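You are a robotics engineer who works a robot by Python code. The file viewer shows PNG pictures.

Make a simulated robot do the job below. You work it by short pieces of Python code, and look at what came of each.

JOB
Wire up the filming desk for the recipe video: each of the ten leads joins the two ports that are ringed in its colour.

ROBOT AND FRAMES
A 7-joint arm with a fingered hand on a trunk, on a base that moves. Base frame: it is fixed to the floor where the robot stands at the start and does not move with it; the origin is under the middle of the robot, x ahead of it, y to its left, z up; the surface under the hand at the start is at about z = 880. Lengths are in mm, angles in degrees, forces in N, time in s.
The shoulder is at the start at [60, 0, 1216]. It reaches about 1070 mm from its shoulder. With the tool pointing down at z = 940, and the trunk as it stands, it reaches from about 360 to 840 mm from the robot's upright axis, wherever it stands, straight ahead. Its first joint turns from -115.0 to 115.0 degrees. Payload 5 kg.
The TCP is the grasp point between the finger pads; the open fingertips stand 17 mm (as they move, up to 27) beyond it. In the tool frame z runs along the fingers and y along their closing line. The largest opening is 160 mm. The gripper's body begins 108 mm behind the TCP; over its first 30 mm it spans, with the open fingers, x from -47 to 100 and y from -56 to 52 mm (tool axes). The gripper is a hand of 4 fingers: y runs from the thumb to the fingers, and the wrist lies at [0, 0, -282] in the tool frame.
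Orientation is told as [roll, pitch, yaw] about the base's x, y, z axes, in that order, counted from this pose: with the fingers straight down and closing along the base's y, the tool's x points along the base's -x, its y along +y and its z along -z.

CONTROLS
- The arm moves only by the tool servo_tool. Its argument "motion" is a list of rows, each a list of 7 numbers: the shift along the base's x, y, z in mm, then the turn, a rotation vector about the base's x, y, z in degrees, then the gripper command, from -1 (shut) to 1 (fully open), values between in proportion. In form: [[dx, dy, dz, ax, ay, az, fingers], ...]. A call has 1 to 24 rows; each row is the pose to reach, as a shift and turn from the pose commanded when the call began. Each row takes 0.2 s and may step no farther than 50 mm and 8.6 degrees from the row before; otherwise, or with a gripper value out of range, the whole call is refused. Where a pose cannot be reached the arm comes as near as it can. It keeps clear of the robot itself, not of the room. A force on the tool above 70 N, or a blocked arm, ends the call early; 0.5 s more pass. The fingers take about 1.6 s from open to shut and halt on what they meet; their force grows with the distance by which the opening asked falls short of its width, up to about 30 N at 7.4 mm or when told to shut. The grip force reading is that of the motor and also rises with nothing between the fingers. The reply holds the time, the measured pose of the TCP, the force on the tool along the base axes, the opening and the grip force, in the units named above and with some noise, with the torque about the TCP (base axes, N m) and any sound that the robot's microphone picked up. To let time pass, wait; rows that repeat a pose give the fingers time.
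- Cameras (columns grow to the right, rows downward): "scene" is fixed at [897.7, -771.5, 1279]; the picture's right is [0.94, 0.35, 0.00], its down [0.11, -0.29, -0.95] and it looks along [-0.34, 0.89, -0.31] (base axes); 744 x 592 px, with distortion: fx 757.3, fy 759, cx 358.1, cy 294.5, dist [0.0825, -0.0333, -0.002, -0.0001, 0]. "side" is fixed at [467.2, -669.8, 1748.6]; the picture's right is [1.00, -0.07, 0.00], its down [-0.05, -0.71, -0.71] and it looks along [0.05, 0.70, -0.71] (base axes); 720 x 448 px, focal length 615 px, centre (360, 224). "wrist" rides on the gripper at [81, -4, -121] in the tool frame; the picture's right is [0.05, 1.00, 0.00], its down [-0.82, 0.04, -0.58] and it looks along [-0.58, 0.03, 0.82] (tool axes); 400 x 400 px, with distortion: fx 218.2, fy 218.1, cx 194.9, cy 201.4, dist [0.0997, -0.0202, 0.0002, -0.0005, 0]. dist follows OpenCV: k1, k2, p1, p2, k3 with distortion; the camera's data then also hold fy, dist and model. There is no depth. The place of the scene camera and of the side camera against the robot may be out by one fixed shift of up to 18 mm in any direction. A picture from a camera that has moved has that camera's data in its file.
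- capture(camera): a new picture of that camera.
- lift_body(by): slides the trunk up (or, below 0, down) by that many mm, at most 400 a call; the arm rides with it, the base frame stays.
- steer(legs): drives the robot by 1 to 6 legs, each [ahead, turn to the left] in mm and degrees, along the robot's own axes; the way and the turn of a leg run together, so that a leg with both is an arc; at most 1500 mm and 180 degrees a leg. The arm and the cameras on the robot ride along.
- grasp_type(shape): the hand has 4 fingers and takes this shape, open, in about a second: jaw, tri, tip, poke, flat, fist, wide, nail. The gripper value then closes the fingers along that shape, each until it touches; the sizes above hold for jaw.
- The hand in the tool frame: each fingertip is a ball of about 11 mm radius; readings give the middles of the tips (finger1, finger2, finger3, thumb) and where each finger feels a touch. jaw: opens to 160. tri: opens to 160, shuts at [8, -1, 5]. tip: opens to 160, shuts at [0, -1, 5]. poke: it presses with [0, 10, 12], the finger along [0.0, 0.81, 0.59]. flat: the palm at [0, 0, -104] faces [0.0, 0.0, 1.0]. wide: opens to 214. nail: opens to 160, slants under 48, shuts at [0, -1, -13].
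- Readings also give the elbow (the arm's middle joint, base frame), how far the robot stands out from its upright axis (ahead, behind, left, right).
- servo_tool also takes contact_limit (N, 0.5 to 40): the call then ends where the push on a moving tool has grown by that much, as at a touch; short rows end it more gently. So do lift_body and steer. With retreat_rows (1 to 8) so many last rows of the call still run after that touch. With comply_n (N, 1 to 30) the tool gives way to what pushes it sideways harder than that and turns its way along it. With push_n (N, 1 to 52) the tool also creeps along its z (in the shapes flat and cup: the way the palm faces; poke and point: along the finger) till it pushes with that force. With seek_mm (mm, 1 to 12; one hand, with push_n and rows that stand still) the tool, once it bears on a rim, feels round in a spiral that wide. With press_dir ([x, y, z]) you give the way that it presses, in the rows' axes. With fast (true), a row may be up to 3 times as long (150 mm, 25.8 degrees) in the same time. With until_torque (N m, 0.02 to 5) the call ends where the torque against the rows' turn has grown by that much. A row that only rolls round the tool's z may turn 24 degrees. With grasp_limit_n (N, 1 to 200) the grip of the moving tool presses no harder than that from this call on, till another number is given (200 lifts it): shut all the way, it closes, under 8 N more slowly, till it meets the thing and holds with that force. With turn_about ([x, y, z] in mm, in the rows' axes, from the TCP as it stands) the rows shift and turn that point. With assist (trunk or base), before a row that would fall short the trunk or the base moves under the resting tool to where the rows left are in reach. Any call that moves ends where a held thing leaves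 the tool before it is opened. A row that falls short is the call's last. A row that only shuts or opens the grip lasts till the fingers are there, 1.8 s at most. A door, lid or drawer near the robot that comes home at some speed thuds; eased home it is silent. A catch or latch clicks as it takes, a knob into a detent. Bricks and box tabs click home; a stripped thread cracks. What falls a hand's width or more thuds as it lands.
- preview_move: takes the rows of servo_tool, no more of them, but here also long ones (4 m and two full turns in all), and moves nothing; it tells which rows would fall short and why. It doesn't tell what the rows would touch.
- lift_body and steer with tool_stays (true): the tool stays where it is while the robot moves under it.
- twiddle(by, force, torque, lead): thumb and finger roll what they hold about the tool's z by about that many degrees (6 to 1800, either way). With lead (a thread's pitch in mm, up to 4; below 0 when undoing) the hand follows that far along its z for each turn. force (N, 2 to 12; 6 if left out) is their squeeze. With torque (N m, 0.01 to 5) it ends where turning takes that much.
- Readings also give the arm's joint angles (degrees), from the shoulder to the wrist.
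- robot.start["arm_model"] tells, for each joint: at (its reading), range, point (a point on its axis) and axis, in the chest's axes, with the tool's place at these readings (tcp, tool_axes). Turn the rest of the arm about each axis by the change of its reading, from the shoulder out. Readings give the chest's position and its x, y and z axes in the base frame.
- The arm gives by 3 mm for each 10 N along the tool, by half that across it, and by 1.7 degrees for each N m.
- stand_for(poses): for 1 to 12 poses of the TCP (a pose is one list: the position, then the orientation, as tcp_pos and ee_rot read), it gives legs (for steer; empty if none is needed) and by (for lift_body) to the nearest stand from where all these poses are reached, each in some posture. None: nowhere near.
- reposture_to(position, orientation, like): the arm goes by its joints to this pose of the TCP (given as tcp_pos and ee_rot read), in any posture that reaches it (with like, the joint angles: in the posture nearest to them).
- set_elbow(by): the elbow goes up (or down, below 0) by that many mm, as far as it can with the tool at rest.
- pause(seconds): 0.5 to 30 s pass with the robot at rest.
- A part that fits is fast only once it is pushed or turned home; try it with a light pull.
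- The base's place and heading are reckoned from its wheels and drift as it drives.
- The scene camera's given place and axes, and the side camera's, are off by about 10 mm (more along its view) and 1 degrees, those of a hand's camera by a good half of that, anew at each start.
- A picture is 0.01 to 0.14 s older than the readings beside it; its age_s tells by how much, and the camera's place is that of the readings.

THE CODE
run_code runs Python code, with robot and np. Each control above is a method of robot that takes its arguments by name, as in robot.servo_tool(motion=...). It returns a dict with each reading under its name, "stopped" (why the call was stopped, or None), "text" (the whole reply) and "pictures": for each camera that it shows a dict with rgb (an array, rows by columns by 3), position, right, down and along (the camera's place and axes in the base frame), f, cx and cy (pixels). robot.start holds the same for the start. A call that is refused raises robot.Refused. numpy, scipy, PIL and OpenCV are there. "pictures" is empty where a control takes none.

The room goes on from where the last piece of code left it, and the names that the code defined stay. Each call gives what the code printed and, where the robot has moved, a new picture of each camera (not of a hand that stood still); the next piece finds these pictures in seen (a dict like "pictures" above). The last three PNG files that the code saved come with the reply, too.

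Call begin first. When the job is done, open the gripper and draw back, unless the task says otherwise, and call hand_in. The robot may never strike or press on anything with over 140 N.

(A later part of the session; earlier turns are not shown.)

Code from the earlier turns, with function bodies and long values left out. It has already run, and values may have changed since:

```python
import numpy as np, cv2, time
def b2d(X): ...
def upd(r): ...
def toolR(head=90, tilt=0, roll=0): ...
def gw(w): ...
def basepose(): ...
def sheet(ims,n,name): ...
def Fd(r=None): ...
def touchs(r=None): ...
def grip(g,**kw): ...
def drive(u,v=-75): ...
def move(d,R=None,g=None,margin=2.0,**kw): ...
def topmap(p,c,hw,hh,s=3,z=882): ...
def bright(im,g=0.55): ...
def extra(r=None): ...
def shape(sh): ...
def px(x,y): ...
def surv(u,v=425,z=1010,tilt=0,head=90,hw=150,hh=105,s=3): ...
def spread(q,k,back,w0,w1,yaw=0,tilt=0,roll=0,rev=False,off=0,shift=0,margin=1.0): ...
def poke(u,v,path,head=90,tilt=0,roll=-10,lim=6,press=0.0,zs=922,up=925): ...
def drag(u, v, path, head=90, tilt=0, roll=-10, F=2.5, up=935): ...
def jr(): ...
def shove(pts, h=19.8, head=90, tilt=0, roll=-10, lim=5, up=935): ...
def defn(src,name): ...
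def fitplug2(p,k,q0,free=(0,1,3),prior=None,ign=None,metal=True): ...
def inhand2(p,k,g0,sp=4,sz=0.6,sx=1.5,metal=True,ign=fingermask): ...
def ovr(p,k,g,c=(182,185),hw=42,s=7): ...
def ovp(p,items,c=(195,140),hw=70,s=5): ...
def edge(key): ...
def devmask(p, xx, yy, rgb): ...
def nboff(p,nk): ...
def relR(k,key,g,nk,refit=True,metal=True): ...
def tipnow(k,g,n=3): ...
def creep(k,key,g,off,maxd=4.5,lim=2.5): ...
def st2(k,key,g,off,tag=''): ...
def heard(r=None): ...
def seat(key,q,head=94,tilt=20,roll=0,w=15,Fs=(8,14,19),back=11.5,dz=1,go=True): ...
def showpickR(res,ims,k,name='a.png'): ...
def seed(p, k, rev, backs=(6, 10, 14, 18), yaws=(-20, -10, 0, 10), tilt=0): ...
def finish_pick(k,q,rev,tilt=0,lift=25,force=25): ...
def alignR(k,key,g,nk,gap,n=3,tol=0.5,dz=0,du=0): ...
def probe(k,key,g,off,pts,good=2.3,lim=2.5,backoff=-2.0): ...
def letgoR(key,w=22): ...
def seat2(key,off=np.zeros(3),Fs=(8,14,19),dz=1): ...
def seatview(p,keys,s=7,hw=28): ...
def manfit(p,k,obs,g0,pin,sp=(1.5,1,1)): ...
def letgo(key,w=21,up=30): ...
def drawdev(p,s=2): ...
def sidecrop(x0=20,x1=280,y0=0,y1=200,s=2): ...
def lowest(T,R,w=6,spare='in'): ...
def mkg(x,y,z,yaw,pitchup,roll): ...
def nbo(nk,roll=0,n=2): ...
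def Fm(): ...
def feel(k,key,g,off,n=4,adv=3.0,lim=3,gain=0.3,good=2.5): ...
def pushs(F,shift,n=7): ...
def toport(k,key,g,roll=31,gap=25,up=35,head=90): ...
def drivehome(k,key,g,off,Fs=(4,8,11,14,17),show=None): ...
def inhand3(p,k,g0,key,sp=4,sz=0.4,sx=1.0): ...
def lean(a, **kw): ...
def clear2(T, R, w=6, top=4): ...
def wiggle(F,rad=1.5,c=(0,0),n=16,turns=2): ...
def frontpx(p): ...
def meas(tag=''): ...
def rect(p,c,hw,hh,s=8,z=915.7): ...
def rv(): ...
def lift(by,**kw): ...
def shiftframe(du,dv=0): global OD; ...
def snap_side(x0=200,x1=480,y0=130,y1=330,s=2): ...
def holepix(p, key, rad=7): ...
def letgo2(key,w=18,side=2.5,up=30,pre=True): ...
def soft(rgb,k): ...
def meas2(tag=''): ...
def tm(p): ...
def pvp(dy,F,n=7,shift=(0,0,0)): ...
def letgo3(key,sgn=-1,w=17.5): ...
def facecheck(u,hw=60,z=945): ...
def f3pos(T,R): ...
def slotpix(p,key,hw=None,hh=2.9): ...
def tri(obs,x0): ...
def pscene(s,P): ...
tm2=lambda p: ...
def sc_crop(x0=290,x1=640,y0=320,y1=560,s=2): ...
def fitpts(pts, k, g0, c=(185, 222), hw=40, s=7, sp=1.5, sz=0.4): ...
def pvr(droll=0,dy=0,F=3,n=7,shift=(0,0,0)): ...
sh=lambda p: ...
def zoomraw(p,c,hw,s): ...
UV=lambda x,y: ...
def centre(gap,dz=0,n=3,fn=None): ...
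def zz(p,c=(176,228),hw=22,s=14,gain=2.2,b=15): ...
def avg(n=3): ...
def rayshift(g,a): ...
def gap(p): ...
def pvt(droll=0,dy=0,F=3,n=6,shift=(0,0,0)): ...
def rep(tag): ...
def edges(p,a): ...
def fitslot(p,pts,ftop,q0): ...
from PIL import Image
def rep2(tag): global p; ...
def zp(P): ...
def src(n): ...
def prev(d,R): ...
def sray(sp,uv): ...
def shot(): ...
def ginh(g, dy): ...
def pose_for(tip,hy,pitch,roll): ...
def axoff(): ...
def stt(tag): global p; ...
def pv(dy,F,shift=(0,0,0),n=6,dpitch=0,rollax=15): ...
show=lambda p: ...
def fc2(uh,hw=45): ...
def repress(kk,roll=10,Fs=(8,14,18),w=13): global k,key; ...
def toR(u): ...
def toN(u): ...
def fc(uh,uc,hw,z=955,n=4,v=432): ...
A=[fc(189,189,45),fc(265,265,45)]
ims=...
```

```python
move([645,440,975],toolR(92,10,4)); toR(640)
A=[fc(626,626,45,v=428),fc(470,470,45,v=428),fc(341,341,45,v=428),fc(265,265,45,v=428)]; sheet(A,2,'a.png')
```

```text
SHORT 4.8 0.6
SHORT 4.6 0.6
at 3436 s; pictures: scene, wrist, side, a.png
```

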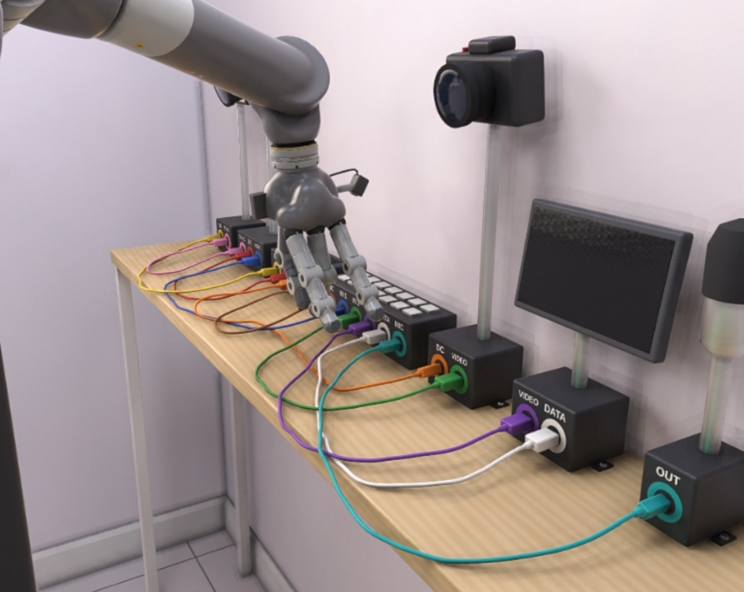

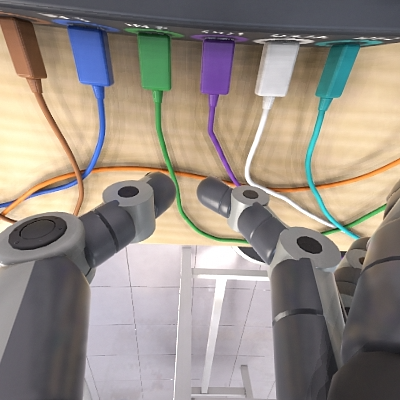

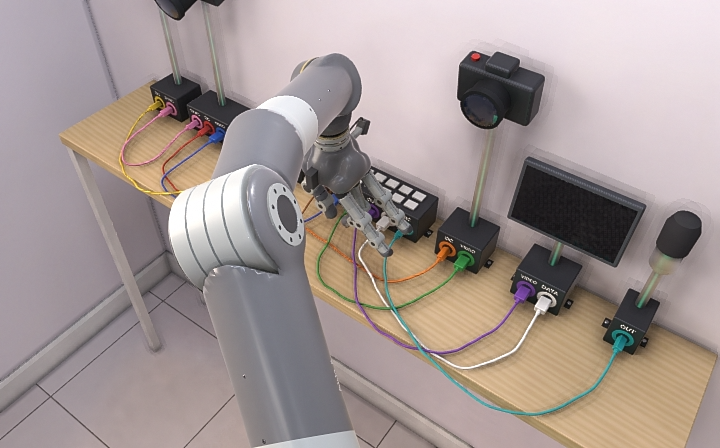

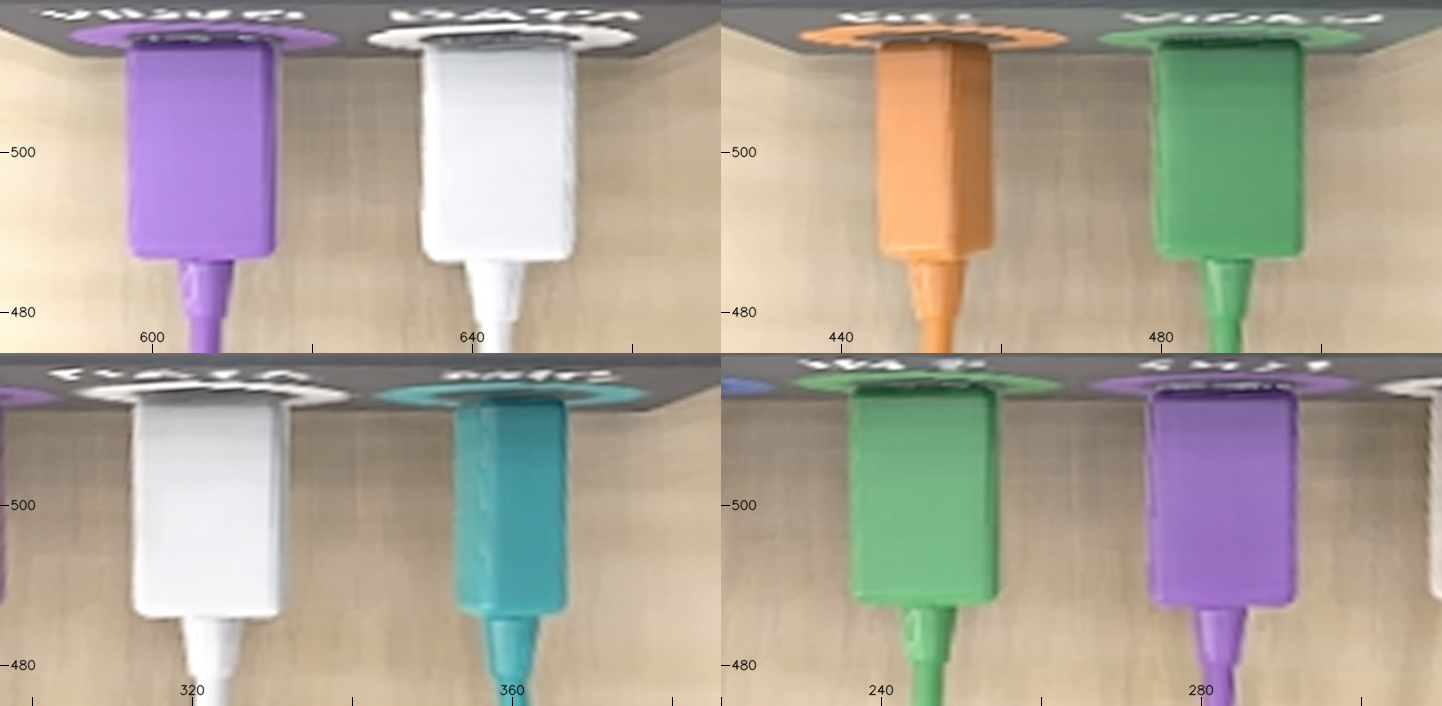

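```python
move([300,390,1020],toolR(-90,0,0)); move([380,300,1100],toolR(-90,0,0)); move([400,210,1130],toolR(-90,0,0))
shape('jaw'); grip(1.0,grasp_limit_n=200)
r=upd(robot.pause(seconds=8)); print(r['grip_width'],b2d(r['tcp_pos']),Fd(),extra(r),touchs())
a=np.mean([np.asarray(robot.capture(camera='side')['pictures']['side']['rgb'],float) for i in range(3)],0).astype(np.uint8)
b=np.mean([np.asarray(robot.capture(camera='scene')['pictures']['scene']['rgb'],float) for i in range(3)],0).astype(np.uint8)
s0=np.asarray(robot.start['pictures']['scene']['rgb'])
Image.fromarray(np.hstack([s0,b])).save('a.png'); Image.fromarray(cv2.resize(a,None,fx=2,fy=2,interpolation=cv2.INTER_CUBIC)).save('b.png')
```

```text
SHORT 4.2 0.3
159.4 [ 400.21  210.57 1131.2 ] [-0.16  0.51  0.2 ] [] None
at 3448 s; pictures: scene, wrist, side, a.png, b.png
```

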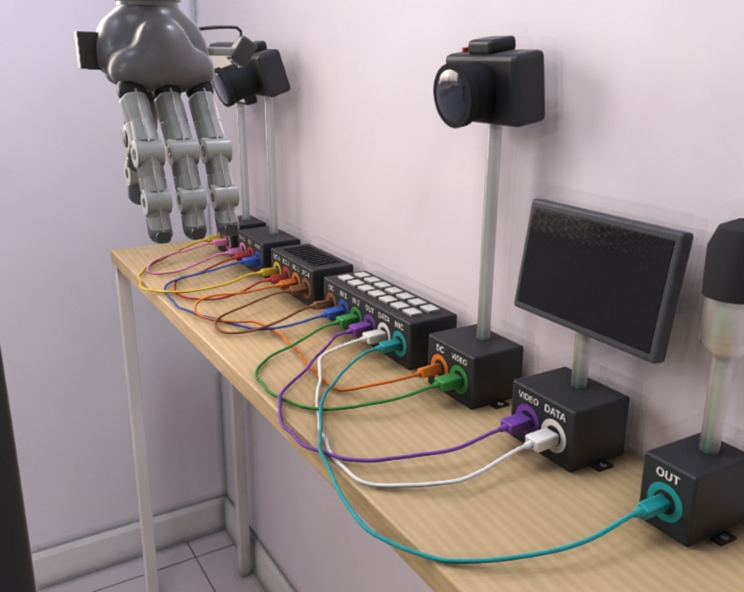

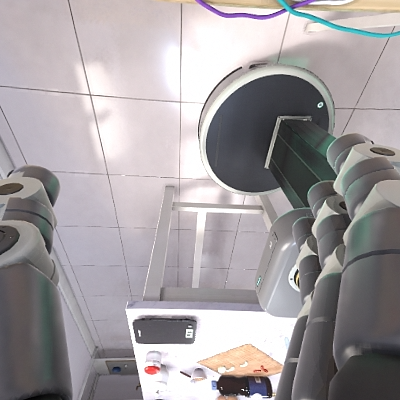

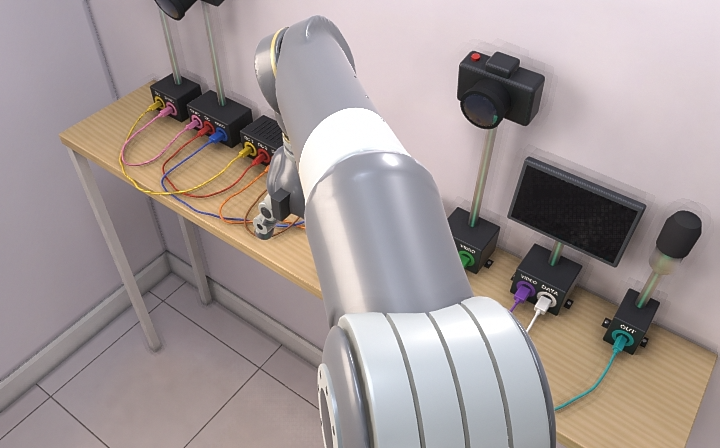

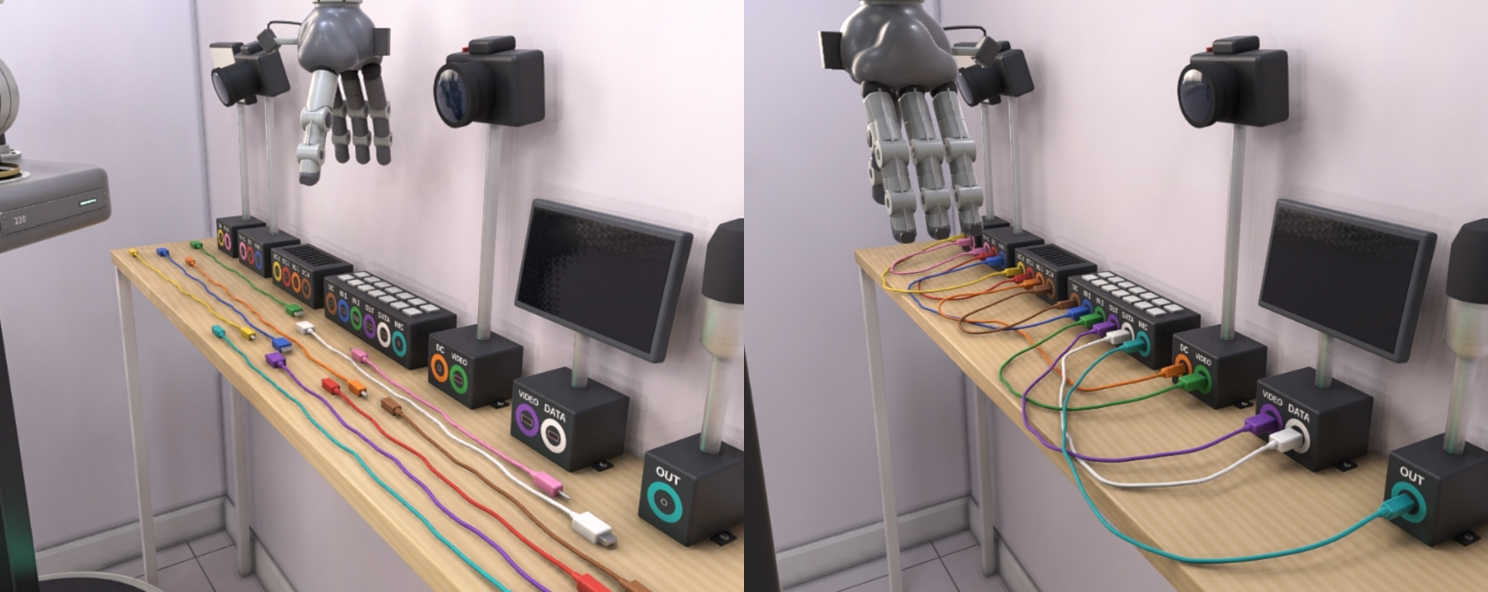

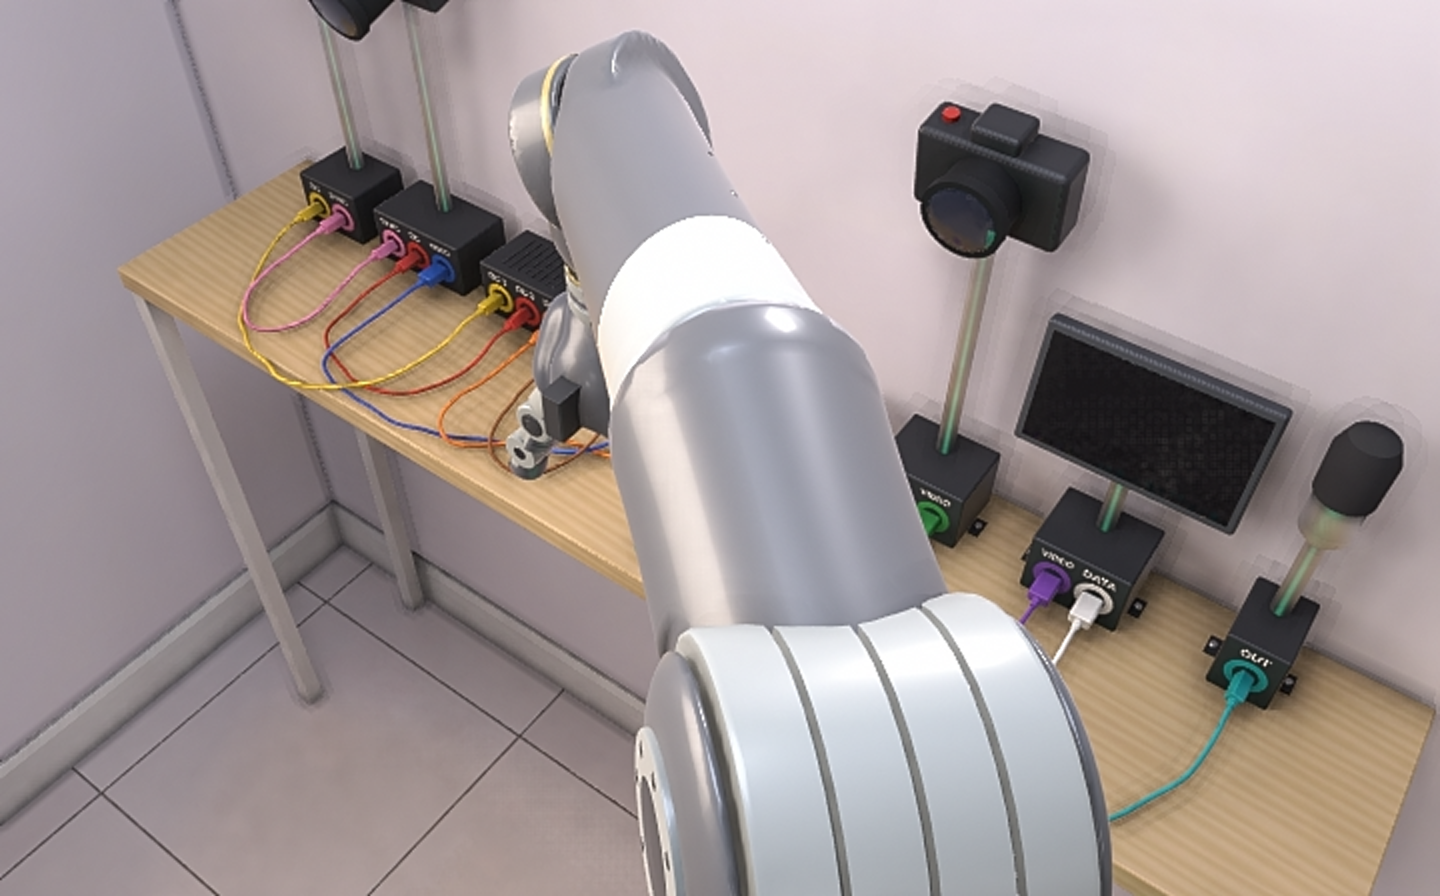

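Request:
hand_in()

```text
Handed in.
```

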